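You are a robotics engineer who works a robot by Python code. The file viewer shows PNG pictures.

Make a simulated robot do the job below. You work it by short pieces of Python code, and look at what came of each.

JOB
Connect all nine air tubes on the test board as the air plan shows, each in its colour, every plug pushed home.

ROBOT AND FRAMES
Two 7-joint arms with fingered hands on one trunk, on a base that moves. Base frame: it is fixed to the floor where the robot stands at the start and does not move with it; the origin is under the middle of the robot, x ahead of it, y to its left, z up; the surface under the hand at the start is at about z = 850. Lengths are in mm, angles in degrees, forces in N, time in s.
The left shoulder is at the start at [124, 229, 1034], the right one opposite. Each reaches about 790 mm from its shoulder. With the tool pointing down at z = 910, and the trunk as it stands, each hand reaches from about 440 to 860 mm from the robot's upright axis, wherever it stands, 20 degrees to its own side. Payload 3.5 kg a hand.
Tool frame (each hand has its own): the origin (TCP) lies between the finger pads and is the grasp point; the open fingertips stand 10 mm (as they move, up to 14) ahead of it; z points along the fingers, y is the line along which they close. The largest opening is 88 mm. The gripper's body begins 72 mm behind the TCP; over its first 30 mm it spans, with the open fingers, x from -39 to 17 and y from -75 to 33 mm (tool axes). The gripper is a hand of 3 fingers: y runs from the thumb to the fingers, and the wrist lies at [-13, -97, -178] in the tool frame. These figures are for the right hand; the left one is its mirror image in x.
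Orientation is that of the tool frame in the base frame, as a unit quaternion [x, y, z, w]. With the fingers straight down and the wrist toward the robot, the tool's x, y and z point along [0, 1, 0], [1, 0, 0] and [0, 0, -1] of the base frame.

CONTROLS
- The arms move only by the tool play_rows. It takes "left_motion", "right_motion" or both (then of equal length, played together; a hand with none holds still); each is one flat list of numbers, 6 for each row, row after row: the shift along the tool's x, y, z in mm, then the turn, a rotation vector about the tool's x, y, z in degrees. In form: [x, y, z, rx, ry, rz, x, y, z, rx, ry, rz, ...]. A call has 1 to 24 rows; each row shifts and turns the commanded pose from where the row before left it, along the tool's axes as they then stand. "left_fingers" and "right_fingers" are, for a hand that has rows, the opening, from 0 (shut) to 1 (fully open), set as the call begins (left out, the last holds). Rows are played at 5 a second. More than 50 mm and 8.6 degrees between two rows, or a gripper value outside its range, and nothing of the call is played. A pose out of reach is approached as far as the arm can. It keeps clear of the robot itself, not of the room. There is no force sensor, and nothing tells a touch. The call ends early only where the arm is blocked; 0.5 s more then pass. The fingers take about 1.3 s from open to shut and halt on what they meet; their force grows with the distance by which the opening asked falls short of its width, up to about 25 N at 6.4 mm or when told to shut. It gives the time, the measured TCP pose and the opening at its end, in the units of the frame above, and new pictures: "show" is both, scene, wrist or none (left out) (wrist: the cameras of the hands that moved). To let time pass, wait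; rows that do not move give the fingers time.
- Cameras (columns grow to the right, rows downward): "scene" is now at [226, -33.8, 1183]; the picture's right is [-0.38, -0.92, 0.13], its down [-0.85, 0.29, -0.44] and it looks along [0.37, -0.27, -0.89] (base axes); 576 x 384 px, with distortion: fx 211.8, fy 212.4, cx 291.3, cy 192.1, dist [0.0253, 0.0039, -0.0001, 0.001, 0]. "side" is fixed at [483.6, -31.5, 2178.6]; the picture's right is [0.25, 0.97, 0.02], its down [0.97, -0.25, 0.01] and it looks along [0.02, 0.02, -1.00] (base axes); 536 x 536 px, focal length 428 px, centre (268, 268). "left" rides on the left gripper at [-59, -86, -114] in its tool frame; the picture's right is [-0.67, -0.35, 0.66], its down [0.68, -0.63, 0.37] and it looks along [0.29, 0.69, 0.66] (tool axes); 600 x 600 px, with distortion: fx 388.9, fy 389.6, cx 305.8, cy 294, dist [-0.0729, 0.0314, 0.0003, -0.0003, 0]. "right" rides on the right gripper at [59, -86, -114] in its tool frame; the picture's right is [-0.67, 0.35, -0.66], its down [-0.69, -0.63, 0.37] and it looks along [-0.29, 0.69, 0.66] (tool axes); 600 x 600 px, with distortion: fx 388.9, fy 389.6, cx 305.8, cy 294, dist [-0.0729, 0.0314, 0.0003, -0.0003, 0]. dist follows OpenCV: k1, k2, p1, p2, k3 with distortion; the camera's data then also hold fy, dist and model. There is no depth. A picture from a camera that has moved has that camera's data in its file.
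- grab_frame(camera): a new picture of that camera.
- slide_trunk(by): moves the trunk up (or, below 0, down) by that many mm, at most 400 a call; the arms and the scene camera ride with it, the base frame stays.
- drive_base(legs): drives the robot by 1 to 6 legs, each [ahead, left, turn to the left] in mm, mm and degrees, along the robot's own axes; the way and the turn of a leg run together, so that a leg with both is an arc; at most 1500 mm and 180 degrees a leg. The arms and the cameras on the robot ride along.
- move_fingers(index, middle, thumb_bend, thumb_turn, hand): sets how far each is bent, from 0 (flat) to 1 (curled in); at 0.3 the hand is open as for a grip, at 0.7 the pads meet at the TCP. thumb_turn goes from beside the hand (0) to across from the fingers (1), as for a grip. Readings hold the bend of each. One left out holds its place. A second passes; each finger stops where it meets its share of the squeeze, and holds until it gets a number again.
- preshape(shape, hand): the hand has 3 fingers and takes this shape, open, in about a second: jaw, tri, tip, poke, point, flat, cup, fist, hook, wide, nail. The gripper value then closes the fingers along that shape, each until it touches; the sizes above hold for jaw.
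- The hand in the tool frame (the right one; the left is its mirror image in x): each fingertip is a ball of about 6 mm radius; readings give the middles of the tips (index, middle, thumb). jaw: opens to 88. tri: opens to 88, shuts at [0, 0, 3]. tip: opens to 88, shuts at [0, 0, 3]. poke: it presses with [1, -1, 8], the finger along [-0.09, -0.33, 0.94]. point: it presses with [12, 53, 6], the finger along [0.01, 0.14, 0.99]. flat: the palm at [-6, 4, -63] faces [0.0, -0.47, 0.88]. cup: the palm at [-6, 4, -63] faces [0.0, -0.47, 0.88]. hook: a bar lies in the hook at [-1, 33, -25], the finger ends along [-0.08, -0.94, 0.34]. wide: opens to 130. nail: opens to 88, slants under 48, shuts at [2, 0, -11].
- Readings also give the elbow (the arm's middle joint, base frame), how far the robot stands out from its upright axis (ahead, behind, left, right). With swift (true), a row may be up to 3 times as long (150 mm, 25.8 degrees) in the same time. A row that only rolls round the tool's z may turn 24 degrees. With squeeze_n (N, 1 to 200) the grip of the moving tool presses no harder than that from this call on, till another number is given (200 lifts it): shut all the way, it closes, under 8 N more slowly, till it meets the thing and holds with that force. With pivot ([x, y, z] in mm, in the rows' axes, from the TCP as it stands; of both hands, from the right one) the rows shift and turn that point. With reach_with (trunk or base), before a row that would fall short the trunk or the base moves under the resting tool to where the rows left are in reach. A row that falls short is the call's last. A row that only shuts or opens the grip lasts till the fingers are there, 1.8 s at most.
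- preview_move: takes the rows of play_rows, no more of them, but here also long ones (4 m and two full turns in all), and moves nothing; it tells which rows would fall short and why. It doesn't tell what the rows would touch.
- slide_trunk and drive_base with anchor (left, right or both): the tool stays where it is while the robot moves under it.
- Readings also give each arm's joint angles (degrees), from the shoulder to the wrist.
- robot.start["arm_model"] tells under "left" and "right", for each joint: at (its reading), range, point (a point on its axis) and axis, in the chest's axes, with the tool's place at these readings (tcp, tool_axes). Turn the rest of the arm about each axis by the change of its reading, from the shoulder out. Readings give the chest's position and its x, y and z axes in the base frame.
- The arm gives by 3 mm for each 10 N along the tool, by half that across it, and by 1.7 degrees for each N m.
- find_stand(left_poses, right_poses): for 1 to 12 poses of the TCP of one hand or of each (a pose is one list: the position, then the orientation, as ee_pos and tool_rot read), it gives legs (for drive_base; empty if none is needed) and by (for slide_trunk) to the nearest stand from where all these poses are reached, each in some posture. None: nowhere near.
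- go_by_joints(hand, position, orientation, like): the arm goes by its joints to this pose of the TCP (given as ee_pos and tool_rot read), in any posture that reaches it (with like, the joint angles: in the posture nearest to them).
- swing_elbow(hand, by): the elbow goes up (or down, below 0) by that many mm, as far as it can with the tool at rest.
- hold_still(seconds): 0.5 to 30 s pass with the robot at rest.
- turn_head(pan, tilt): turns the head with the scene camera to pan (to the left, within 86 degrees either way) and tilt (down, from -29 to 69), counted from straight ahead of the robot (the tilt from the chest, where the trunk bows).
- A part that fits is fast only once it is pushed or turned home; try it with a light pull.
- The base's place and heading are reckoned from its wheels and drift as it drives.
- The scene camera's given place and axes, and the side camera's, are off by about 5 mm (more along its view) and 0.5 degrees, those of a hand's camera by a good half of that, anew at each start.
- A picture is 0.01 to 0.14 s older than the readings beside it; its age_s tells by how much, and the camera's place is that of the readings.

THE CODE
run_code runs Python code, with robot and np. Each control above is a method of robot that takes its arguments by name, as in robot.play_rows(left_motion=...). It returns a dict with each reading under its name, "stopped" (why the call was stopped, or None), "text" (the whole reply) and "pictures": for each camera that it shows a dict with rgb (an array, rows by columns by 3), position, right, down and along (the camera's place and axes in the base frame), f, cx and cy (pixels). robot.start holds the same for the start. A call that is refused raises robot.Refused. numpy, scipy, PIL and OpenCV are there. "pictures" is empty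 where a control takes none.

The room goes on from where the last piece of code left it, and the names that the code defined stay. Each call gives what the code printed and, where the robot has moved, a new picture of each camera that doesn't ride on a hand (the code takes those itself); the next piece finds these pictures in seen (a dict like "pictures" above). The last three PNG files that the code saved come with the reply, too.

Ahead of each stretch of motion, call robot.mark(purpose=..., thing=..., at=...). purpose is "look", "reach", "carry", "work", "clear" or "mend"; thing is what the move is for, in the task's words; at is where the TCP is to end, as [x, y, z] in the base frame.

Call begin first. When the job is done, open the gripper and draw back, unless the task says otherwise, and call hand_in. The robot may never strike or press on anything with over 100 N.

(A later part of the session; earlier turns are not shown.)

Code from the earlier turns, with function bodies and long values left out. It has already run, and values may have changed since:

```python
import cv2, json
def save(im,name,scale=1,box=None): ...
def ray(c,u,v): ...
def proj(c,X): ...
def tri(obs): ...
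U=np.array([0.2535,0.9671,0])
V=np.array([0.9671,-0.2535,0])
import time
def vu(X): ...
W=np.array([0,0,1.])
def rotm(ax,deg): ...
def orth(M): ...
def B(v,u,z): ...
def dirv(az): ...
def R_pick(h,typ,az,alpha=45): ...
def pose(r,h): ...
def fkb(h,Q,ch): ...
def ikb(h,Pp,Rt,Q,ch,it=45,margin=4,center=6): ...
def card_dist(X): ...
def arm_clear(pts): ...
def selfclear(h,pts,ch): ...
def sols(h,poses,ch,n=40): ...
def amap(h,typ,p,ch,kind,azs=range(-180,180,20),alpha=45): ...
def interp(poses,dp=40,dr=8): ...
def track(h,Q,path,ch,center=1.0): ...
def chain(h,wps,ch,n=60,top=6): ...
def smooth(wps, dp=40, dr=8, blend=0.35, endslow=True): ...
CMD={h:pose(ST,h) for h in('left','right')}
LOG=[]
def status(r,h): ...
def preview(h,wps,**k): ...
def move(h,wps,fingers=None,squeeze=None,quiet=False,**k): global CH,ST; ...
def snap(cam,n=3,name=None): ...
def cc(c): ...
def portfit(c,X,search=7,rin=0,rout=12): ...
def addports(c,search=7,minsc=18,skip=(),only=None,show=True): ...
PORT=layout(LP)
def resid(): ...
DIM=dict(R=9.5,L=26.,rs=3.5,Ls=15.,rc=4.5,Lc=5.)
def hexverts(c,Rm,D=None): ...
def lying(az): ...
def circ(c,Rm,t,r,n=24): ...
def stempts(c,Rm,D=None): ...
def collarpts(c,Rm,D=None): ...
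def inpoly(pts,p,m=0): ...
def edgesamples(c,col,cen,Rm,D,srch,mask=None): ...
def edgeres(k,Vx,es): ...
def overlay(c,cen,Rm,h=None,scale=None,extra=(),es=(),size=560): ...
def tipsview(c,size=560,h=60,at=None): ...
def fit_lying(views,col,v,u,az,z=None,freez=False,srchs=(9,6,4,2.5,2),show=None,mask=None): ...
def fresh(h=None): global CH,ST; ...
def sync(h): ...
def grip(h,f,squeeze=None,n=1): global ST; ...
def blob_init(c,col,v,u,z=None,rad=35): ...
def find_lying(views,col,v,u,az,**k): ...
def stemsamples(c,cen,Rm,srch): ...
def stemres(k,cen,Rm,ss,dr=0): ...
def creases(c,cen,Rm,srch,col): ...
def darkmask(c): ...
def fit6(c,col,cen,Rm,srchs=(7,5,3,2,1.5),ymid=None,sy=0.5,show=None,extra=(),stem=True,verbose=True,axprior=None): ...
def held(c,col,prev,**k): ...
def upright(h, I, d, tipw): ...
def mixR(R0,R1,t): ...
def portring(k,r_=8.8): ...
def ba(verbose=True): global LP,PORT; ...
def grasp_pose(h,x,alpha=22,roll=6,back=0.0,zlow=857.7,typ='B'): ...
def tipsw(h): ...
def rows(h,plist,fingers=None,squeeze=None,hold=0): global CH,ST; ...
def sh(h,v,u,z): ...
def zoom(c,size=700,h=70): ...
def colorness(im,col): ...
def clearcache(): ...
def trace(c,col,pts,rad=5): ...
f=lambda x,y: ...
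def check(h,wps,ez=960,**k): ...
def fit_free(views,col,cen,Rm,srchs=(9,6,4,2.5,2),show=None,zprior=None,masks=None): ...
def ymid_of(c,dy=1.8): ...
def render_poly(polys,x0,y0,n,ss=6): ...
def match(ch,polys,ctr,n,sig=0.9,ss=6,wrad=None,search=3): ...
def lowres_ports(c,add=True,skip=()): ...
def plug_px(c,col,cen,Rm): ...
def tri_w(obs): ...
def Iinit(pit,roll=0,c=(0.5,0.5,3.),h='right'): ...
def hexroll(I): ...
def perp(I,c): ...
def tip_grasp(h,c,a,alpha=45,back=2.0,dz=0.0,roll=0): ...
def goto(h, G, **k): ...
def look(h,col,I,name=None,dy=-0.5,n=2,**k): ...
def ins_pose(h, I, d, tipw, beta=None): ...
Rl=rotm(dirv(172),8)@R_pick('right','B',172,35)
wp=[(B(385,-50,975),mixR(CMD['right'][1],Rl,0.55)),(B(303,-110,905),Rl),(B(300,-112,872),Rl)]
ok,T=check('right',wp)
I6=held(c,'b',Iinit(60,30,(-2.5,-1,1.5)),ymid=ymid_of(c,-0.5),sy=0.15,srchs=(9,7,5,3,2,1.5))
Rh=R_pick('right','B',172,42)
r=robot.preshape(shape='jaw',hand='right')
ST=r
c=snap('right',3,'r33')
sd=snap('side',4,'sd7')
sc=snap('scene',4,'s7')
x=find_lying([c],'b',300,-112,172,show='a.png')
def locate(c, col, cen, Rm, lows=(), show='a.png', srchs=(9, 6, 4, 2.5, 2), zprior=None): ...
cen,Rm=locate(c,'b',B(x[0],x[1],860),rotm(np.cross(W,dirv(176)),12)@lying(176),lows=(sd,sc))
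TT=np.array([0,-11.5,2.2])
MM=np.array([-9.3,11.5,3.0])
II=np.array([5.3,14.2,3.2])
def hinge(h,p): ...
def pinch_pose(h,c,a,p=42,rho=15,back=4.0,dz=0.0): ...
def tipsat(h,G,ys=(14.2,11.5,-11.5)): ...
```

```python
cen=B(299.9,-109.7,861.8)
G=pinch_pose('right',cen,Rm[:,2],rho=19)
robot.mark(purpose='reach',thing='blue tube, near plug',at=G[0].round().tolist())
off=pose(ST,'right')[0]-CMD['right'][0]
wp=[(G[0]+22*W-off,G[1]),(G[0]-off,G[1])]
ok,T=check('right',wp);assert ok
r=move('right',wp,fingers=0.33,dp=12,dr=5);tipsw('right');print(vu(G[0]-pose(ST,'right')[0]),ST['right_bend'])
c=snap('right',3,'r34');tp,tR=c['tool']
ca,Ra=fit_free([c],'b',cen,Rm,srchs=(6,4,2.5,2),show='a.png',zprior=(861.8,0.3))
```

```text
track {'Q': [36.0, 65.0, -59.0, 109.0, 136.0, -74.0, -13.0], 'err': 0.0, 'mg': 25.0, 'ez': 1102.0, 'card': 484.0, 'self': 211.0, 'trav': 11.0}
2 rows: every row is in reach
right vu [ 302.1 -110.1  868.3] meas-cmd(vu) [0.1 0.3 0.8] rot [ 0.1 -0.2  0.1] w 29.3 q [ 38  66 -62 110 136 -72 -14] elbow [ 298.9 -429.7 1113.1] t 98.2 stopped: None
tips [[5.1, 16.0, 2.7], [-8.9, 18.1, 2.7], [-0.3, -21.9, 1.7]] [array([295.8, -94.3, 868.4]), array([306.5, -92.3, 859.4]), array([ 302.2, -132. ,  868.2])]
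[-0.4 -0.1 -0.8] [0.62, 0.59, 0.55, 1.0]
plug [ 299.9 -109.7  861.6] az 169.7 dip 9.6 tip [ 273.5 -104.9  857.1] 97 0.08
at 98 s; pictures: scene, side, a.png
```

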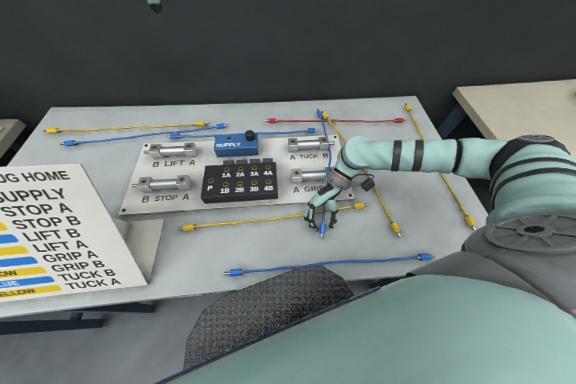

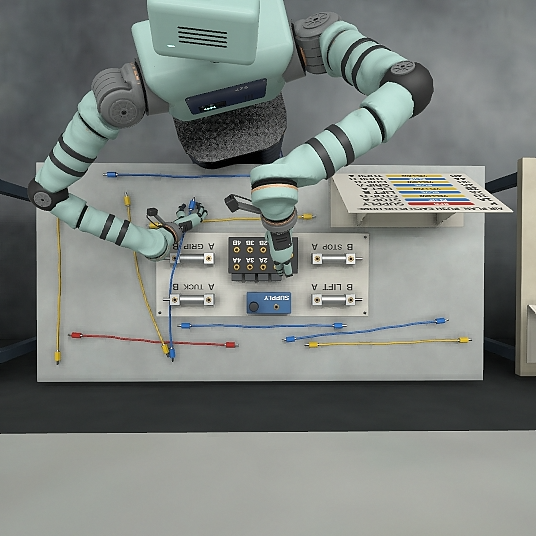

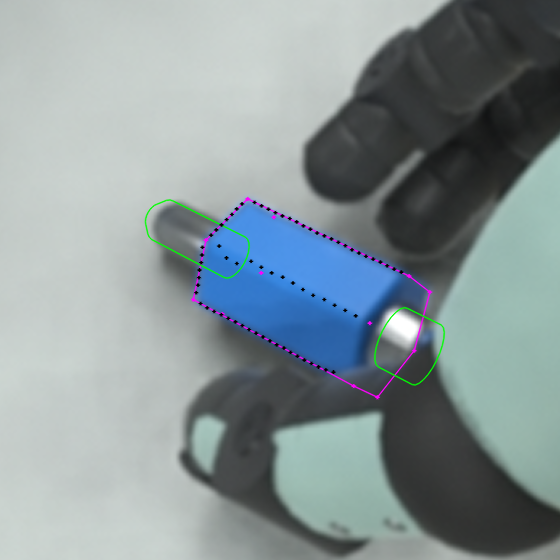

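```python
r=rows('right',[sh('right',-0.4,-0.1,-1.0)],squeeze=9)
def fing(h,**k):
    global ST
    r=robot.move_fingers(hand=h,**k);ST=r;LOG.append(r['text']);status(r,h);print(r[h+'_bend']);tipsw(h);return r
r=fing('right',middle=0.69,thumb_bend=0.69,index=0.59)
def held2(c,col,I,sy=0.15,y0=-0.5,**k):
    # prior: the plug's axis passes midway between thumb and middle finger
    h=c['cam'];e,_,mid=hinge(h,45);d=dict(c);d['tips']=np.array([mid*[1,0,1]+[0,11,0],[0,0,0],mid*[1,0,1]-[0,11,0]]);d['tips'][2]=TT;d['tips'][0]=2*mid-TT
    J=held(d,col,I,ymid=y0,sy=sy,**k);a=J['a'];dd=J['c']-mid;mx=1 if h=='right' else -1
    z_=np.array([0,0,1.])-e*e[2];z_/=np.linalg.norm(z_);x_=np.cross(e,z_)*mx;n=np.cross(a,e);n*=np.sign(n[2]);ee=J['R'].T@e
    J['p']=np.degrees(np.arctan2(a@x_,a@z_));J['pic']=c
    print('    p %.1f skew %.1f along %.1f out %.1f e %.1f roll %.0f'%(J['p'],np.degrees(np.arcsin(a@e)),dd@a,dd@n,dd@e,np.degrees(np.arctan2(ee[1],ee[0]))%60));return J
c=snap('right',2,'r35');tp,tR=c['tool']
I1=held2(c,'b',dict(c=tR.T@(ca-tp),R=tR.T@Ra));save(I1['img'],'a.png')
```

```text
right vu [ 301.4 -110.   866.2] meas-cmd(vu) [-0.2  0.5 -0.3] rot [ 0.1 -0.2  0.1] w 27.7 q [ 38  66 -62 110 136 -72 -14] elbow [ 297.9 -427.6 1109.9] t 98.9 stopped: None
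right vu [ 303.  -109.8  866.6] meas-cmd(vu) [1.4 0.7 0.1] rot [ 0.  -0.4 -0. ] w 11.7 q [ 38  66 -62 110 136 -72 -14] elbow [ 297.5 -427.3 1108.6] t 99.9 stopped: None
[0.59, 0.59, 0.69, 1.0]
tips [[5.3, 18.3, 3.6], [-8.7, 16.9, 4.1], [0.7, -8.0, 3.1]] [array([295.8, -91.8, 866.1]), array([306.4, -93.3, 856.9]), array([ 300.9, -118. ,  865.1])]
in hand: centre [ 1.7 -0.3 -1.9] axis pitch 43.4 yaw 14.1 tip [19.8  6.4 17.2] n 40 7 4 med 0.13 dr 0.79 | world tilt 82.2
    p 45.2 skew -0.1 along 0.9 out -7.2 e -2.7 roll 12
at 100 s; pictures: scene, side, a.png
```

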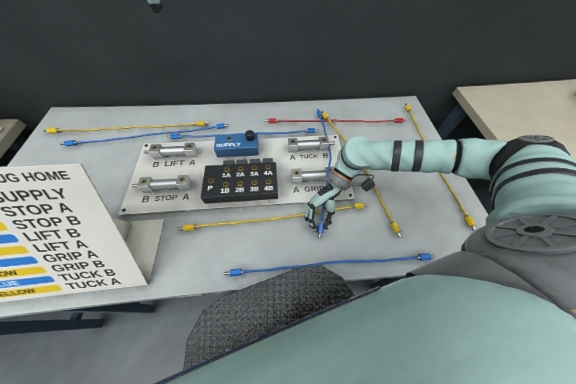

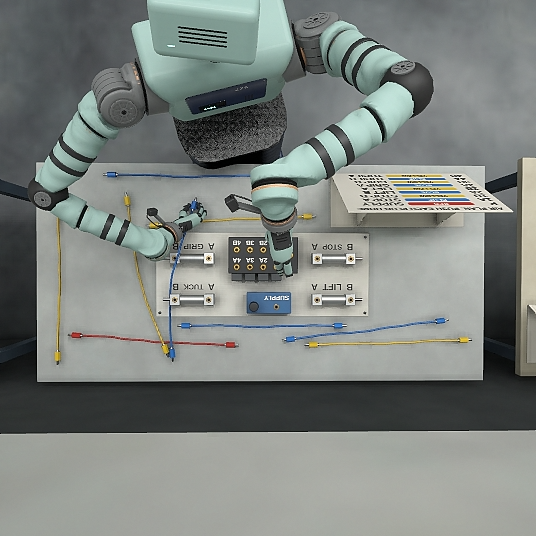

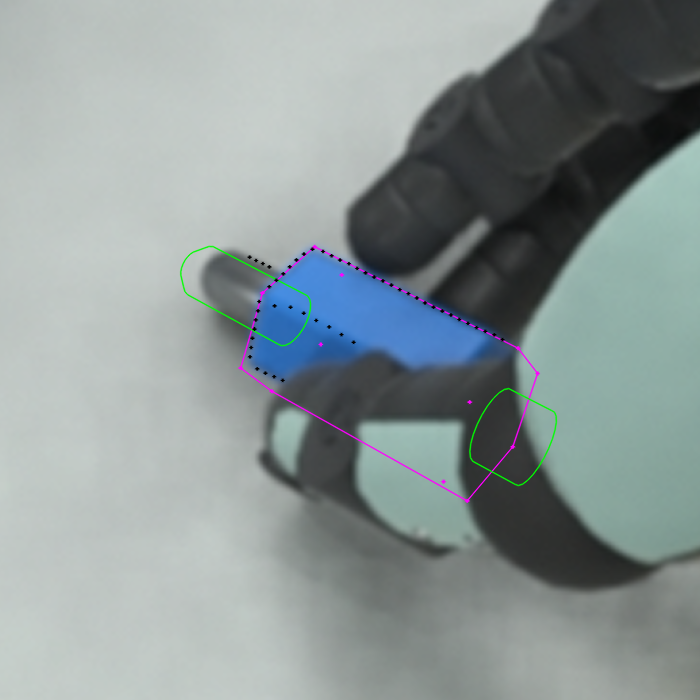

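```python
r=rows('right',[sh('right',0,0,1.6)])
r=fing('right',middle=0.69,thumb_bend=0.69)
c=snap('right',2,'r36')
def held2(c,col,I,sy=0.3,y0=None,**k):
    h=c['cam'];t=c['tips'];mx=1 if h=='right' else -1;e,_,mid=hinge(h,45)
    if y0 is None: y0=(t[1][1]+t[2][1])/2-0.3
    mid=mid+[0,y0,0];d=dict(c);th=np.array([0,t[2][1],2.2]);d['tips']=np.array([2*mid-th,t[1],th])
    J=held(d,col,I,ymid=y0,sy=sy,**k);a=J['a'];dd=J['c']-mid
    z_=np.array([0,0,1.])-e*e[2];z_/=np.linalg.norm(z_);x_=np.cross(e,z_)*mx;n=np.cross(a,e);n*=np.sign(n[2]);ee=J['R'].T@e
    J['p']=np.degrees(np.arctan2(a@x_,a@z_));J['pic']=c
    print('    p %.1f skew %.1f along %.1f out %.1f e %.1f roll %.0f'%(J['p'],np.degrees(np.arcsin(a@e)),dd@a,dd@n,dd@e,np.degrees(np.arctan2(ee[1],ee[0]))%60));return J
def Iinit2(h,p,roll=30,y0=0,along=4):
    e,a,mid=hinge(h,p);Rm=np.stack([e,np.cross(a,e),a],1)@rotm([0,0,1],roll);c_=mid+[0,y0,0]+a*along
    return dict(c=c_,R=Rm,a=a,tip=c_+27.2*a)
I1=held2(c,'b',Iinit2('right',42,-20,2,2));save(I1['img'],'a.png')
```

```text
right vu [ 302.  -109.7  868. ] meas-cmd(vu) [ 0.4  0.8 -0.1] rot [ 0.1 -0.1  0.1] w 11.8 q [ 38  67 -62 110 136 -72 -14] elbow [ 299.7 -429.2 1112.1] t 100.6 stopped: None
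right vu [ 301.2 -109.3  869.4] meas-cmd(vu) [-0.4  1.2  1.3] rot [-0.  -0.2  0.1] w 12.6 q [ 38  67 -62 110 136 -72 -14] elbow [ 299.7 -429.2 1112.1] t 101.8 stopped: None
[0.59, 0.6, 0.69, 1.0]
tips [[5.3, 18.3, 3.6], [-10.5, 13.5, 6.3], [-1.8, -8.6, 3.1]] [array([294. , -91.3, 868.9]), array([304.7, -96.3, 857. ]), array([ 301. , -118.1,  866.4])]
in hand: centre [-4.3  2.7  6.3] axis pitch 38.8 yaw 9.5 tip [12.5  7.1 27.3] n 27 6 13 med 0.08 dr 0.33 | world tilt 78.0
    p 39.5 skew -3.1 along 3.2 out 2.0 e 0.5 roll 19
at 102 s; pictures: scene, side, a.png
```

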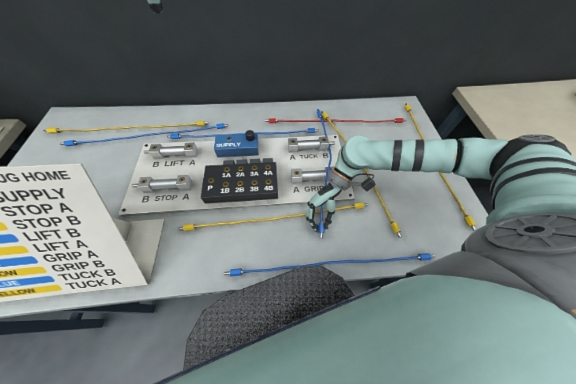

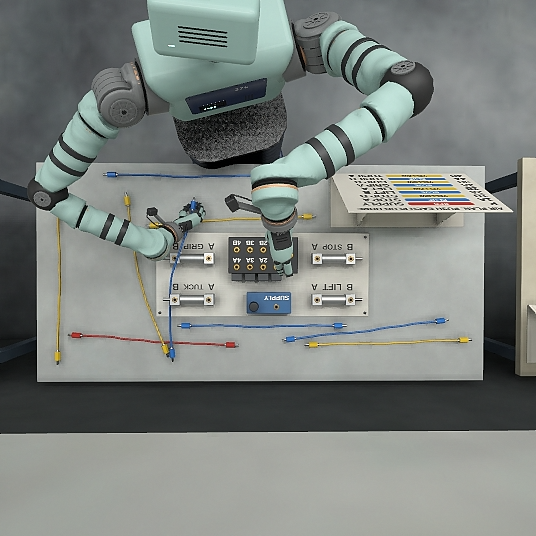

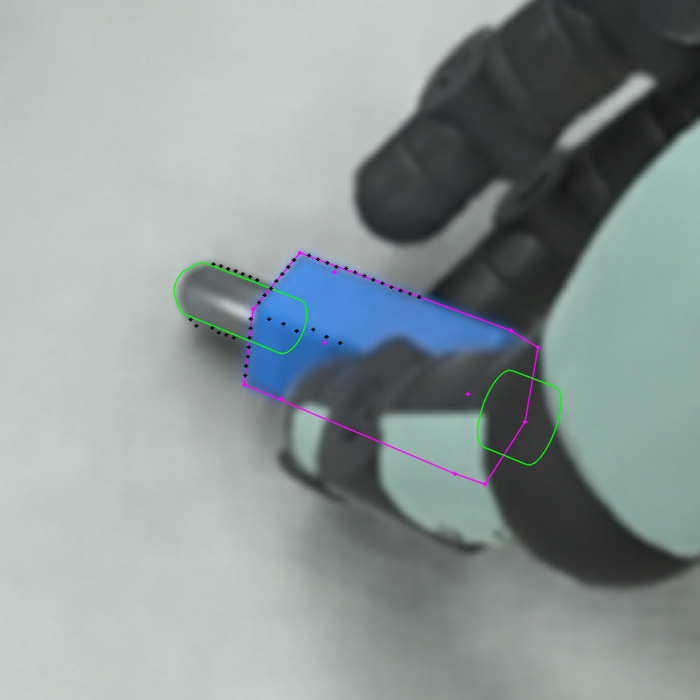

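```python
robot.mark(purpose='carry',thing='blue tube, near plug, to port 4A',at=(PORT['4A']+15*W).round().tolist())
r=move('right',[sh('right',0,0,20)],dp=7);tipsw('right');print(ST['right_bend'])
c=snap('right',2,'r37');I2=held2(c,'b',I1);save(I2['img'],'a.png')
```

```text
right vu [ 304.  -110.   888.5] meas-cmd(vu) [2.3 0.5 0.4] rot [ 0.1 -0.4 -0. ] w 13.9 q [ 39  69 -61 113 137 -72 -12] elbow [ 299.3 -435.1 1122. ] t 103.4 stopped: None
tips [[5.3, 18.3, 3.6], [-10.9, 13.2, 5.9], [-2.1, -10.0, 1.6]] [array([296.7, -92. , 887.9]), array([308.1, -97.3, 876.2]), array([ 305. , -120.1,  886.6])]
[0.59, 0.61, 0.67, 1.0]
in hand: centre [-3.2  1.9  7.6] axis pitch 43.9 yaw 8.2 tip [15.5  5.8 27. ] n 31 6 16 med 0.09 dr 0.29 | world tilt 82.8
    p 43.9 skew -5.9 along 4.7 out 2.3 e 0.2 roll 18
at 103 s; pictures: scene, side, a.png
```

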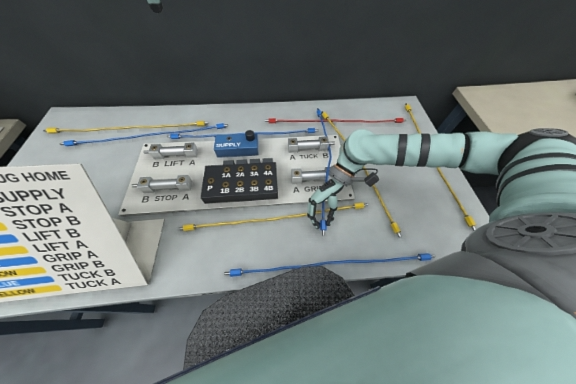

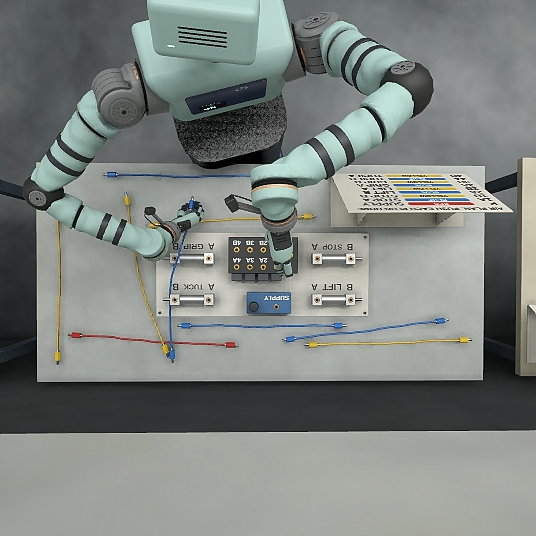

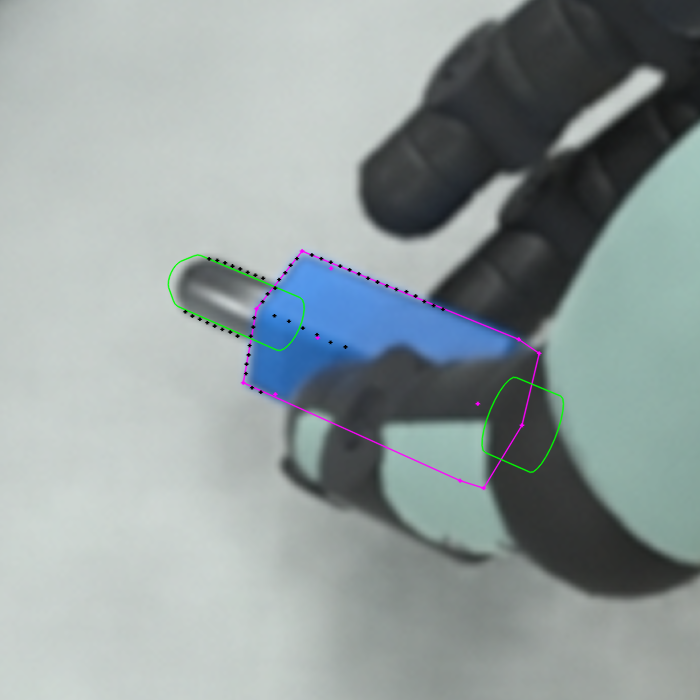

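```python
def hexdist(I,P_):
    q=I['R'].T@(np.array(P_)-I['c']);an=np.radians(np.arange(7)*60);Vx=DIM['R']*np.stack([np.cos(an),np.sin(an)],1)
    d=-cv2.pointPolygonTest(np.float32(Vx[:6]*100),(float(q[0]*100),float(q[1]*100)),True)/100;dz=abs(q[2])-DIM['L']/2
    return np.hypot(max(d,0),dz) if dz>0 else d,q
for y in(18,16,14,12,10): print(y,hexdist(I2,[5.3,y,3.4]))
print(hexdist(I2,ST['right_fingertips'][1]),hexdist(I2,ST['right_fingertips'][2]))
r=fing('right',index=0.645)
c=snap('right',2,'r38');I3=held2(c,'b',I2);save(I3['img'],'a.png');print(hexdist(I3,ST['right_fingertips'][0]))
```

```text
18 (10.56857804871274, array([15.70754009, -8.65333005,  5.12456207]))
16 (8.877412112650942, array([13.72845176, -8.69887954,  4.83972063]))
14 (7.186246481764933, array([11.74936344, -8.74442904,  4.55487918]))
12 (5.495080017123181, array([ 9.77027511, -8.78997854,  4.27003774]))
10 (3.803913552481429, array([ 7.79118679, -8.83552804,  3.9851963 ]))
(5.3612127888240755, array([11.99118101,  4.67552362, -4.88844623])) (4.911906325385362, array([-11.17874452,  -5.18408978,  -5.22396788]))
right vu [ 304.  -110.   888.4] meas-cmd(vu) [2.3 0.5 0.3] rot [ 0.1 -0.4 -0. ] w 6.6 q [ 39  69 -61 113 137 -72 -12] elbow [ 299.3 -435.1 1122. ] t 104.7 stopped: None
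[0.64, 0.6, 0.68, 1.0]
tips [[5.6, 12.2, 2.4], [-10.4, 14.0, 6.0], [-0.8, -7.6, 1.9]] [array([297.5, -98. , 889.3]), array([307.6, -96.5, 876.3]), array([ 303.7, -117.7,  886.9])]
in hand: centre [-3.5  3.6  8.7] axis pitch 44.1 yaw 8.5 tip [15.2  7.6 28. ] n 29 6 16 med 0.12 dr 0.31 | world tilt 83.0
    p 44.2 skew -5.7 along 5.2 out 3.3 e 0.4 roll 19
(5.411340177934679, array([  8.52261717, -10.68196083,   3.10472531]))
at 105 s; pictures: scene, side, a.png
```

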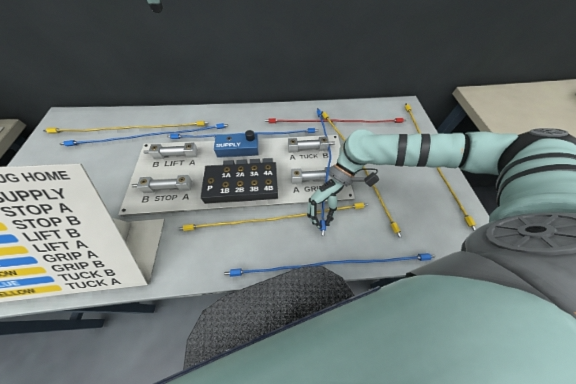

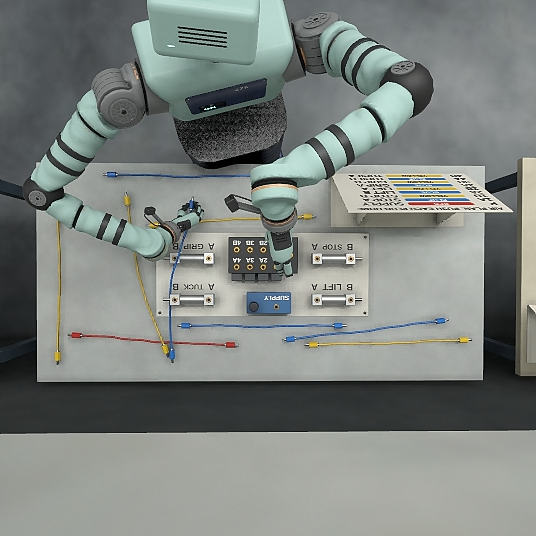

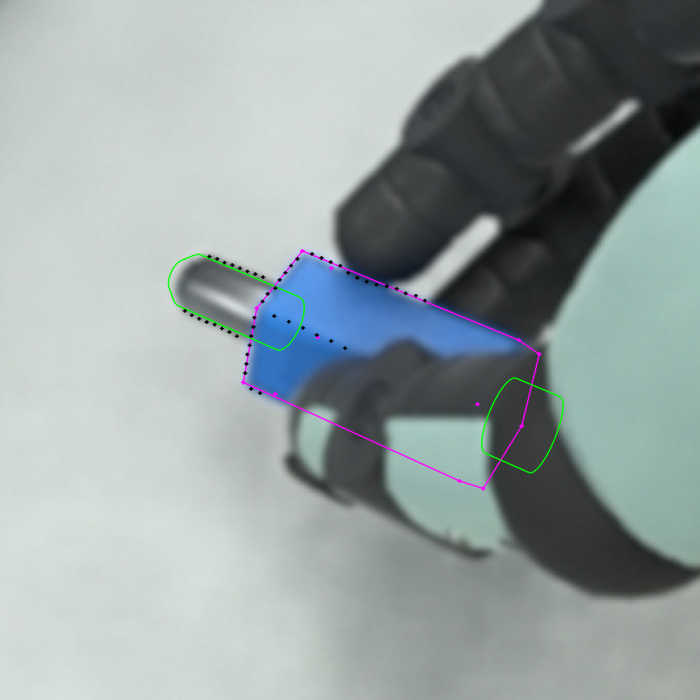

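```python
I=I3
H=upright('right',I,-15,PORT['4A']+28*W)
mid=(B(385,-45,975),mixR(CMD['right'][1],H[1],0.55))
wp=[(B(325,-95,935),mixR(CMD['right'][1],H[1],0.15)),mid]
ok,T=check('right',wp+[H,(H[0]-45*W,H[1])]);assert ok and T['ez'][0]>960
r=move('right',wp,dp=30,dr=7);tipsw('right')
c=snap('right',1,'r39');I4=held2(c,'b',I,y0=2.5,srchs=(10,7,5,3,2,1.5));save(I4['img'],'a.png');save(c,'b.png',1.4)
```

```text
track {'Q': [52.0, 46.0, -67.0, 119.0, 37.0, -78.0, 25.0], 'err': 0.0, 'mg': 13.0, 'ez': 1078.0, 'card': 311.0, 'self': 138.0, 'trav': 100.0}
13 rows: every row is in reach
right vu [384.4 -43.4 974.1] meas-cmd(vu) [-0.4  1.6 -0.9] rot [ 0.2  0.1 -0.1] w 6.3 q [ 58  68 -58 133  93 -71  21] elbow [ 344.3 -400.5 1179.8] t 106.7 stopped: None
tips [[5.0, 11.8, 3.7], [-10.8, 10.4, 4.3], [-1.5, -7.9, 1.9]] [array([380.1, -32.2, 968.3]), array([395.8, -33.8, 969.5]), array([385.9, -51.5, 973.5])]
in hand: centre [-3.5  9.1 20.7] axis pitch 5.5 yaw 19.9 tip [-1.  18.3 46.3] n 19 0 0 med 0.41 dr 0.00 | world tilt 11.8
    p 12.8 skew 18.2 along 19.3 out 0.5 e 6.2 roll 58
at 107 s; pictures: scene, side, a.png, b.png
```

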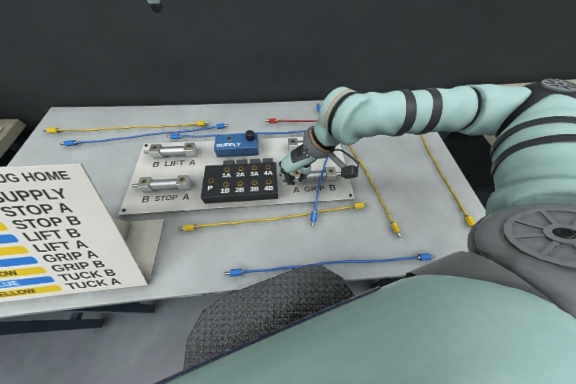

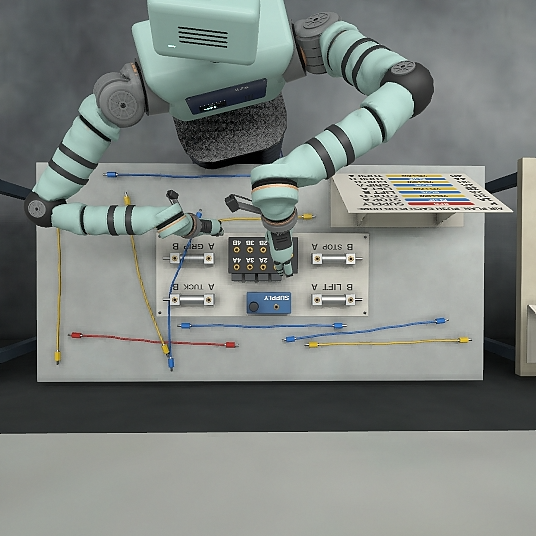

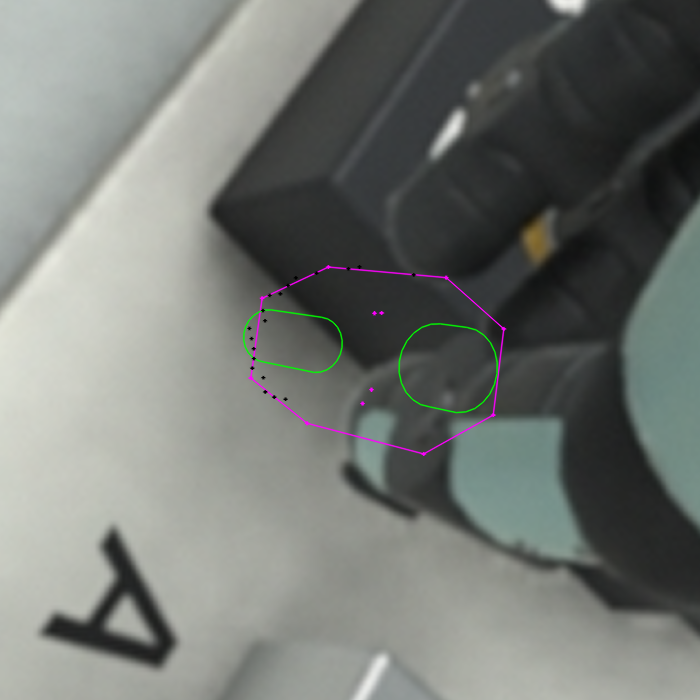

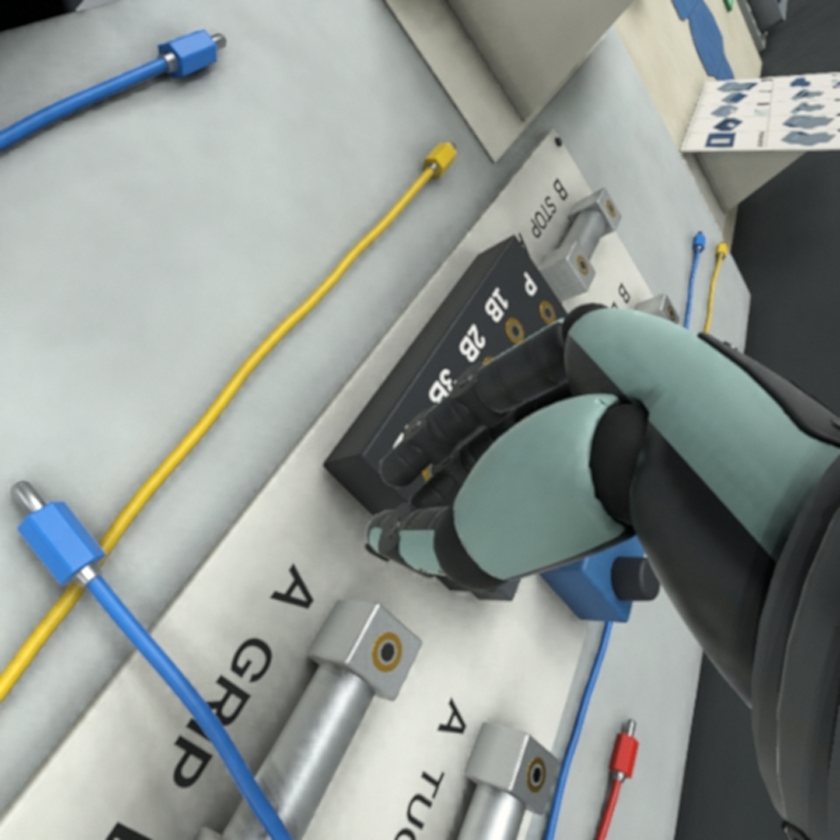

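```python
# planar heavy-rod model of my own: unit weight per length, lengths in mm
from scipy.optimize import minimize
def rod(Lg,h,dip,Fx=0.,mp=100.,L=440.,n=44,th0=None):
    # plug held at height h above the tube's rest level, tube leaving at 'dip' above horizontal; Fx>0 pulls the tail away
    EI=Lg**3;ds=L/n;t0=np.radians(dip);z0=h+18*np.sin(t0)
    wts=np.full(n,ds);wts[-1]+=mp
    def E(th):
        z=z0+np.cumsum(np.sin(th))*ds;x=np.sum(np.cos(th))*ds;d=np.diff(np.r_[t0,th]);k=np.r_[2,np.ones(n-1)]*EI/ds;pen=np.minimum(z,0)
        e=0.5*np.sum(k*d*d)+wts@z+0.5*300*np.sum(pen**2)-Fx*x
        gz=np.cumsum((wts+300*pen)[::-1])[::-1];g=k*d-np.r_[(k*d)[1:],0]+gz*np.cos(th)*ds+Fx*np.sin(th)*ds
        return e/1e4,g/1e4
    th=np.interp(np.arange(n),[0,n*.4,n*.7,n],[t0,-0.6,0,0]) if th0 is None else th0
    s=minimize(E,th,jac=True,method='L-BFGS-B',options=dict(maxiter=4000,ftol=1e-13));th=s.x
    x=18*np.cos(t0)+np.cumsum(np.cos(th))*ds;z=z0+np.cumsum(np.sin(th))*ds
    N=np.sum(-300*np.minimum(z,0));Vv=wts.sum()-N
    M=2*EI/ds*(t0-th[0])+Vv*18*np.cos(t0)+Fx*18*np.sin(t0)
    return dict(x=x,z=z,M=M,N=N,th=th)
pts=np.array([[508.4,15.9,969.3],[526.3,.1,971],[545.3,-18.5,967.4],[562.7,-37,958.1],[580,-58,946.6],[600,-81.9,933.3],[612.6,-104.2,919.1],[627.3,-128.8,904.1]])
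sx=np.r_[0,np.cumsum(np.linalg.norm(np.diff(pts[:,:2],axis=0),axis=1))]+np.hypot(508.4-482,15.9-33.5)
for Lg in(60,80,100,120):
    for Fx in(-100,0,100):
        o=rod(Lg,963-854,13,Fx);print(Lg,Fx,(np.interp(sx,o['x'],o['z'])+854-pts[:,2]).round(),'M',round(o['M']/1e3,1),'reach',round(o['x'][-1]+18))
for Lg in(80,100):
  print('Lg',Lg)
  for Fx in(150,0,-75,-150):
    print(Fx,[(d,round(rod(Lg,95,d,Fx)['M']/1e3,1),round(rod(Lg,95,d,Fx)['x'][-1]+18)) for d in(0,30,60,90)], round(rod(Lg,95,90,Fx)['N']))
```

```text
60 -100 [ -3. -22. -80. -96. -92. -79. -65. -50.] M 8.3 reach 416
60 0 [ -3. -19. -49. -71. -80. -77. -65. -50.] M 10.8 reach 430
60 100 [ -3. -17. -39. -54. -64. -67. -61. -50.] M 12.7 reach 439
80 -100 [ -2. -11. -30. -52. -68. -72. -64. -50.] M 13.8 reach 434
80 0 [ -2. -11. -26. -42. -55. -62. -58. -49.] M 16.0 reach 439
80 100 [ -2. -10. -24. -35. -46. -53. -50. -44.] M 17.8 reach 444
100 -100 [ -1.  -7. -16. -27. -40. -50. -50. -45.] M 19.9 reach 442
100 0 [ -1.  -7. -16. -24. -34. -43. -43. -40.] M 22.0 reach 445
100 100 [ -1.  -7. -15. -22. -29. -37. -37. -34.] M 23.9 reach 448
120 -100 [ -1.  -4. -10. -14. -22. -31. -32. -32.] M 26.8 reach 447
120 0 [ -1.  -4. -10. -13. -19. -26. -27. -27.] M 28.8 reach 449
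120 100 [ -1.  -4.  -9. -12. -17. -23. -23. -22.] M 30.6 reach 450
Lg 80
150 [(0, np.float64(14.0), 454), (30, np.float64(21.8), 445), (60, np.float64(26.5), 428), (90, np.float64(27.4), 404)] 216
0 [(0, np.float64(12.9), 450), (30, np.float64(17.6), 439), (60, np.float64(19.9), 418), (90, np.float64(19.4), 389)] 292
-75 [(0, np.float64(12.2), 447), (30, np.float64(15.1), 436), (60, np.float64(15.8), 411), (90, np.float64(14.4), 375)] 343
-150 [(0, np.float64(11.4), 445), (30, np.float64(12.2), 431), (60, np.float64(10.8), 399), (90, np.float64(7.2), 345)] 412
Lg 100
150 [(0, np.float64(18.3), 456), (30, np.float64(29.4), 447), (60, np.float64(36.3), 428), (90, np.float64(38.2), 401)] 177
0 [(0, np.float64(17.3), 454), (30, np.float64(24.8), 444), (60, np.float64(28.8), 420), (90, np.float64(28.8), 387)] 243
-75 [(0, np.float64(16.7), 453), (30, np.float64(22.3), 441), (60, np.float64(24.4), 415), (90, np.float64(23.1), 377)] 284
-150 [(0, np.float64(16.1), 451), (30, np.float64(19.5), 439), (60, np.float64(19.4), 409), (90, np.float64(16.0), 361)] 333
at 107 s; pictures: none, as the robot has not moved
```

```python
for mp in(50,200):
  for Lg in(120,140,160,200,260):
    best=None
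    for dip in(10,15,20,25):
      for Fx in(-400,-200,0,200):
        o=rod(Lg,963-854,dip,Fx,mp=mp);e=np.interp(sx,o['x'],o['z'])+854-pts[:,2];c_=np.sqrt(np.mean(e**2))
        if best is None or c_<best[0]: best=(round(c_,1),dip,Fx,e.round(),round(o['M']/1e3,1),round(o['N']),round(o['z'][-1]))
    print(mp,Lg,best)
for Lg in(140,170):
  print('Lg',Lg)
  for Fx in(150,0,-150):
    print(Fx,[(d,float(round(rod(Lg,95,d,Fx)['M']/1e3,1)),round(rod(Lg,95,d,Fx)['x'][-1]+18)) for d in(0,15,30,60,90)], round(rod(Lg,95,90,Fx)['N']))
```

```text
50 120 (np.float64(6.1), 25, 200, array([ 6.,  5.,  2.,  0., -3., -8., -9., -9.]), np.float64(38.5), 141, 0)
50 140 (np.float64(2.6), 20, 200, array([4., 3., 2., 3., 3., 1., 2., 3.]), np.float64(43.9), 130, 0)
50 160 (np.float64(1.4), 15, -200, array([ 1.,  0.,  0.,  2.,  2., -1., -1., -2.]), np.float64(40.5), 241, -1)
50 200 (np.float64(10.6), 10, 200, array([-1., -2., -1.,  3.,  8., 11., 16., 21.]), np.float64(58.8), 101, 0)
50 260 (np.float64(17.7), 10, 200, array([-1., -1.,  1.,  8., 15., 20., 27., 33.]), np.float64(90.9), 30, 0)
200 120 (np.float64(5.8), 25, 200, array([ 6.,  5.,  2.,  1., -3., -8., -8., -8.]), np.float64(38.4), 292, -1)
200 140 (np.float64(2.5), 20, 200, array([4., 3., 2., 3., 3., 1., 2., 3.]), np.float64(43.9), 280, -1)
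200 160 (np.float64(1.4), 15, -200, array([ 1.,  0.,  0.,  2.,  3., -0., -0., -1.]), np.float64(40.1), 393, -1)
200 200 (np.float64(10.5), 10, 200, array([-1., -2., -1.,  3.,  8., 11., 16., 20.]), np.float64(58.9), 251, -1)
200 260 (np.float64(17.6), 10, 200, array([-1., -1.,  1.,  8., 14., 20., 27., 33.]), np.float64(91.1), 179, -1)
Lg 140
150 [(0, 28.1, 460), (15, 38.5, 457), (30, 46.9, 451), (60, 58.8, 425), (90, 64.2, 384)] 103
0 [(0, 27.3, 459), (15, 35.7, 456), (30, 42.2, 449), (60, 48.2, 421), (90, 49.0, 368)] 179
-150 [(0, 26.4, 458), (15, 32.5, 454), (30, 36.7, 446), (60, 34.0, 411), (90, 47.0, -77)] 358
Lg 170
150 [(0, 35.5, 463), (15, 49.1, 460), (30, 61.4, 451), (60, 81.0, 416), (90, 92.2, 365)] 15
0 [(0, 35.3, 462), (15, 45.8, 459), (30, 54.2, 450), (60, 67.2, 409), (90, 74.5, 347)] 99
-150 [(0, 34.8, 461), (15, 42.8, 458), (30, 45.9, 448), (60, 49.3, 393), (90, 51.5, 304)] 208
at 107 s; pictures: none, as the robot has not moved
```

```python
sd=snap('side',4,'sd8');sc=snap('scene',4,'s8');c=snap('right',3,'r40')
X,e=tri([(cc(c),60/1.4,542/1.4),(cc(sc),314,216)]);print(vu(X),e)
cen,Rm=locate(c,'b',X,rotm(np.cross(W,dirv(165)),14)@lying(165),lows=(sd,sc))
def R_tube(h,s_az,dip,psi,p):
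    # tool axes for a plug pointing to azimuth s_az, dipped by dip, hand rolled thumb-up by psi, plug at pitch p in the pinch
    R=R_pick(h,'B',s_az,90-p);s=dirv(s_az);R=rotm(s,psi*(1 if h=='right' else -1))@R
    return rotm(np.cross(W,s),dip)@R
a=Rm[:,2];az0=np.degrees(np.arctan2(a@U,a@V));dip0=np.degrees(np.arcsin(-a[2]))
Rg=R_tube('right',az0,dip0,24,45);G=(cen-a*2.5-Rg@np.array([0.3,0,2.0]),Rg)
Ig=Iinit(45,30,(2.1,0,3.8));saz=145
wp=[(G[0]-Rg[:,2]*40,Rg),G,(G[0]+B(0,0,45),R_tube('right',az0,8,35,45)),(B(355,-45,965),R_tube('right',160,8,70,45)),(B(420,0,985),R_tube('right',150,45,75,45))]
Rf=R_tube('right',saz,90,75,45);wp+=[(PORT['4A']+28*W-Rf@Ig['tip'],Rf),(PORT['4A']-15*W-Rf@Ig['tip'],Rf)]
ok,T=check('right',wp,blend=0.2)
```

```text
[334.5 -90.8 869. ] [array([-1. ,  0.2]), array([-0.1, -0.1])]
plug [335.5 -89.2 862.2] az 164.5 dip 14.7 tip [310.2 -82.2 855.3] 106 0.11
  -> [335.5 -89.2 862.2] [0.5 0.5 3. ] corner tilt -2
track {'Q': [99.0, 5.0, -118.0, 60.0, 129.0, -123.0, 134.0], 'err': 0.0, 'mg': 13.0, 'ez': 1133.0, 'card': 134.0, 'self': 149.0, 'trav': 139.0}
25 rows: every row is in reach
at 107 s; pictures: scene, side, a.png
```

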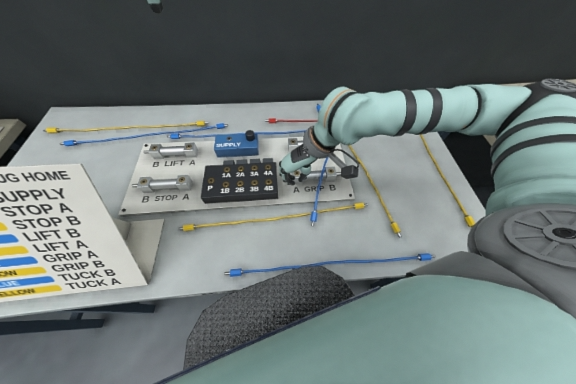

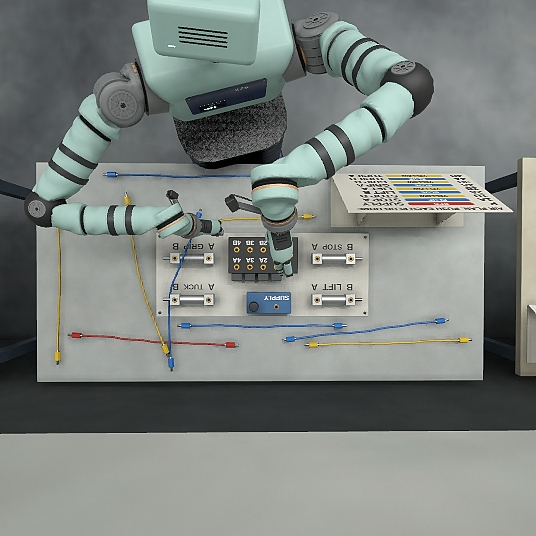

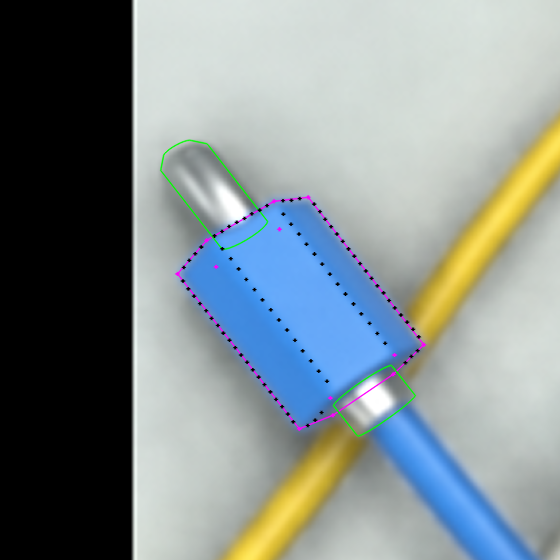

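```python
def G_tip(h,cen,a,psi=18,p=45,back=2.0,dz=0.0):
    mx=1 if h=='right' else -1;az=np.degrees(np.arctan2(a@U,a@V));dip=np.degrees(np.arcsin(-a[2]))
    R=R_tube(h,az,dip,psi,p);return cen-a*back+dz*W-R@np.array([0.3*mx,-0.3,2.4]),R
G=G_tip('right',cen,a,back=1.5)
robot.mark(purpose='mend',thing='blue tube, near plug: take it again',at=G[0].round().tolist())
r=robot.preshape(shape='tip',hand='right');ST=r
hov=(G[0]-G[1][:,2]*35,G[1])
wp=[(hov[0]+B(15,10,35),mixR(CMD['right'][1],G[1],0.7)),hov]
r=move('right',wp,fingers=0.28,squeeze=200,dp=30);tipsw('right')
c=snap('right',3,'r41');sd=snap('side',3,'sd9');sc=snap('scene',3,'s9')
cen,Rm=locate(c,'b',cen,Rm,lows=(sd,sc),srchs=(6,4,2.5,2),zprior=(862.5,1.0))
```

```text
right vu [359.3 -87.9 894.3] meas-cmd(vu) [ 1.4 -1.3  0.9] rot [-0.1  0.2  0.3] w 21.3 q [ 48  69 -63 116 114 -64  23] elbow [ 321.6 -421.9 1147.5] t 109.8 stopped: None
tips [[-0.1, 13.5, 2.9], [-6.7, -3.0, -39.7], [0.4, -14.7, 0.8]] [array([362.3, -76.1, 887.8]), array([385.4, -90.8, 925. ]), array([ 353.6, -101. ,  898.2])]
plug [336.1 -91.6 863.9] az 165.0 dip 15.2 tip [310.7 -84.7 856.8] 111 0.14
  -> [336.1 -91.6 863.9] [0.4 0.8 2.9] corner tilt 2
at 110 s; pictures: scene, side, a.png
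```

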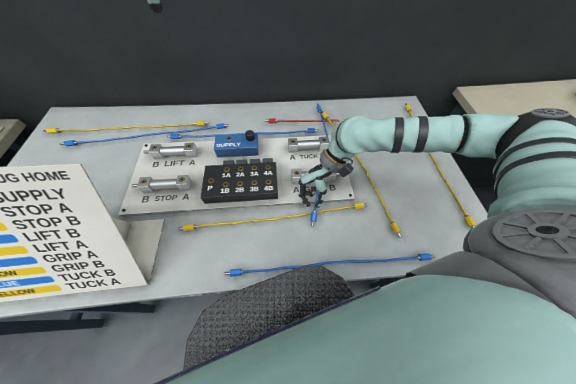

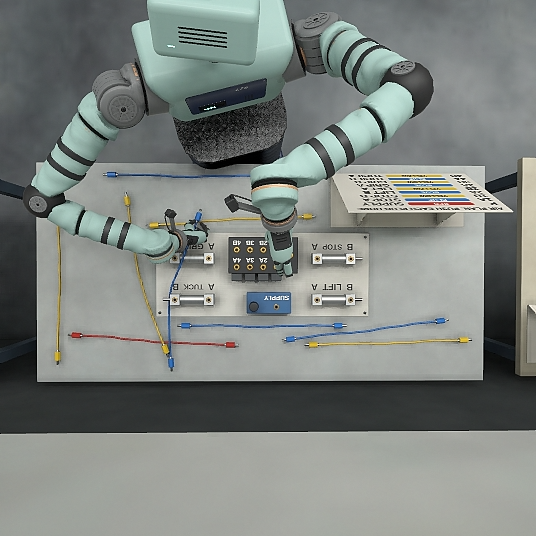

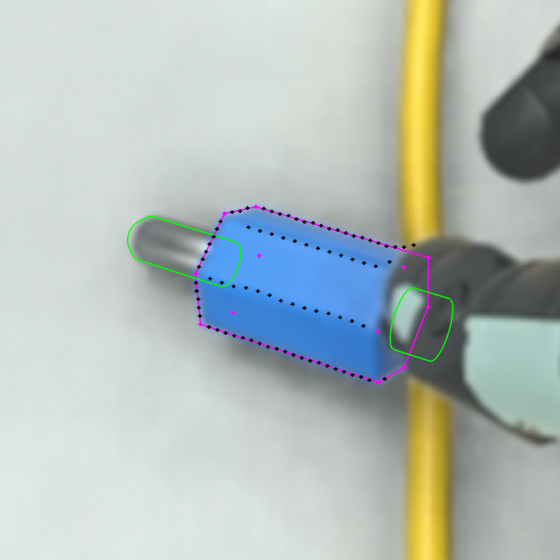

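```python
cen=B(335.9,-90.5,862.6);a=Rm[:,2]
G=G_tip('right',cen,a,back=1.5)
robot.mark(purpose='reach',thing='blue tube, near plug',at=G[0].round().tolist())
off=B(0.5,0,0.7)
r=move('right',[(G[0]-off+B(4,0,14),G[1]),(G[0]-off,G[1])],fingers=0.32,dp=12);tipsw('right');print(vu(G[0]-pose(ST,'right')[0]))
c=snap('right',3,'r42');ca,Ra=fit_free([c],'b',cen,Rm,srchs=(6,4,2.5,2),show='a.png',zprior=(862.6,0.3))
```

```text
right vu [340.7 -88.6 868. ] meas-cmd(vu) [2.4 1.9 3.9] rot [-0.5 -0.1  0.1] w 27.5 q [ 44  68 -64 117 108 -61  22] elbow [ 313.6 -426.  1130.5] t 111.3 stopped: None
tips [[0.4, 18.2, 3.6], [-6.7, -3.0, -39.7], [0.2, -21.0, 2.0]] [array([344.5, -72.3, 859.9]), array([366.4, -91.3, 899. ]), array([ 332.5, -107.5,  872.5])]
[-1.9 -1.9 -3.2]
plug [336.1 -90.5 862.5] az 164.2 dip 17.2 tip [311.1 -83.4 854.5] 90 0.11
at 111 s; pictures: scene, side, a.png
```

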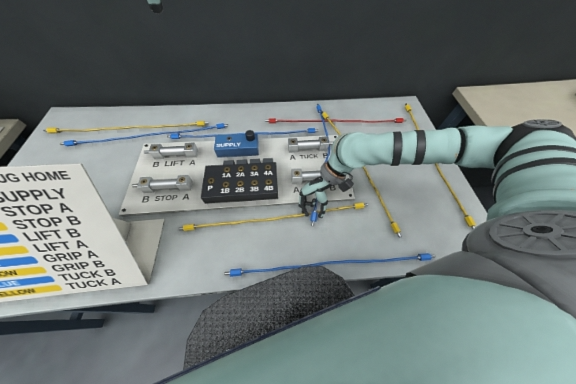

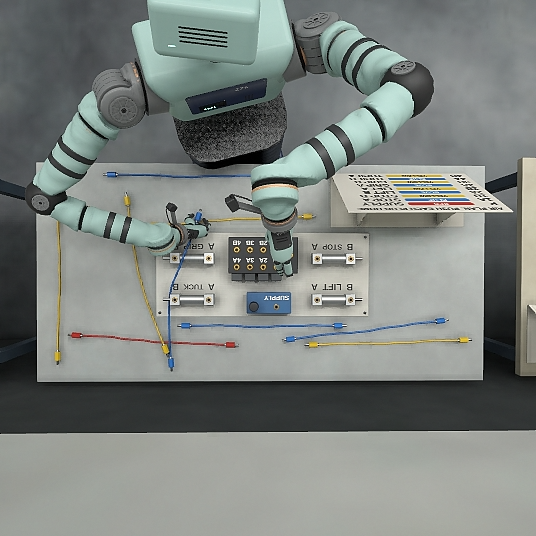

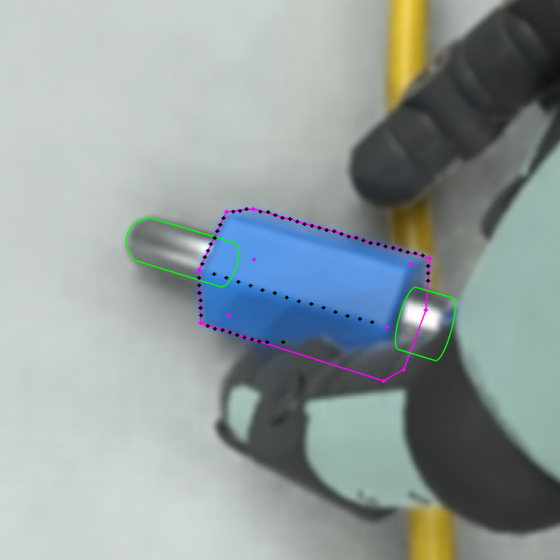

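```python
pm=pose(ST,'right')[0]
G=G_tip('right',B(336.1,-90.5,862.6),a,back=-1.5)
r=rows('right',[(pm+B(-0.5,0,0.5),G[1]),(pm+B(-4,-1,0.5),G[1]),(G[0]-off+B(-0.5,0,1.5),G[1]),(G[0]-off,G[1])],fingers=0.28);tipsw('right');print(vu(G[0]-pose(ST,'right')[0]))
c=snap('right',3,'r43');ca,Ra=fit_free([c],'b',cen,Rm,srchs=(6,4,2.5,2),show='a.png',zprior=(862.6,0.3))
```

```text
right vu [335.3 -88.3 864.3] meas-cmd(vu) [-0.4  1.4  1. ] rot [-0.4 -0.   0.2] w 25.7 q [ 44  68 -65 118 107 -61  23] elbow [ 311.8 -423.5 1127.3] t 112.3 stopped: None
tips [[0.5, 16.7, 3.0], [-6.7, -3.0, -39.7], [0.1, -19.0, 1.0]] [array([338.8, -73.4, 857.1]), array([361. , -91. , 895.3]), array([ 328.4, -105.4,  869.1])]
[ 0.9 -1.4 -0.3]
plug [335.5 -90.2 862.9] az 164.5 dip 16.5 tip [310.3 -83.2 855.2] 90 0.11
at 112 s; pictures: scene, side, a.png
```

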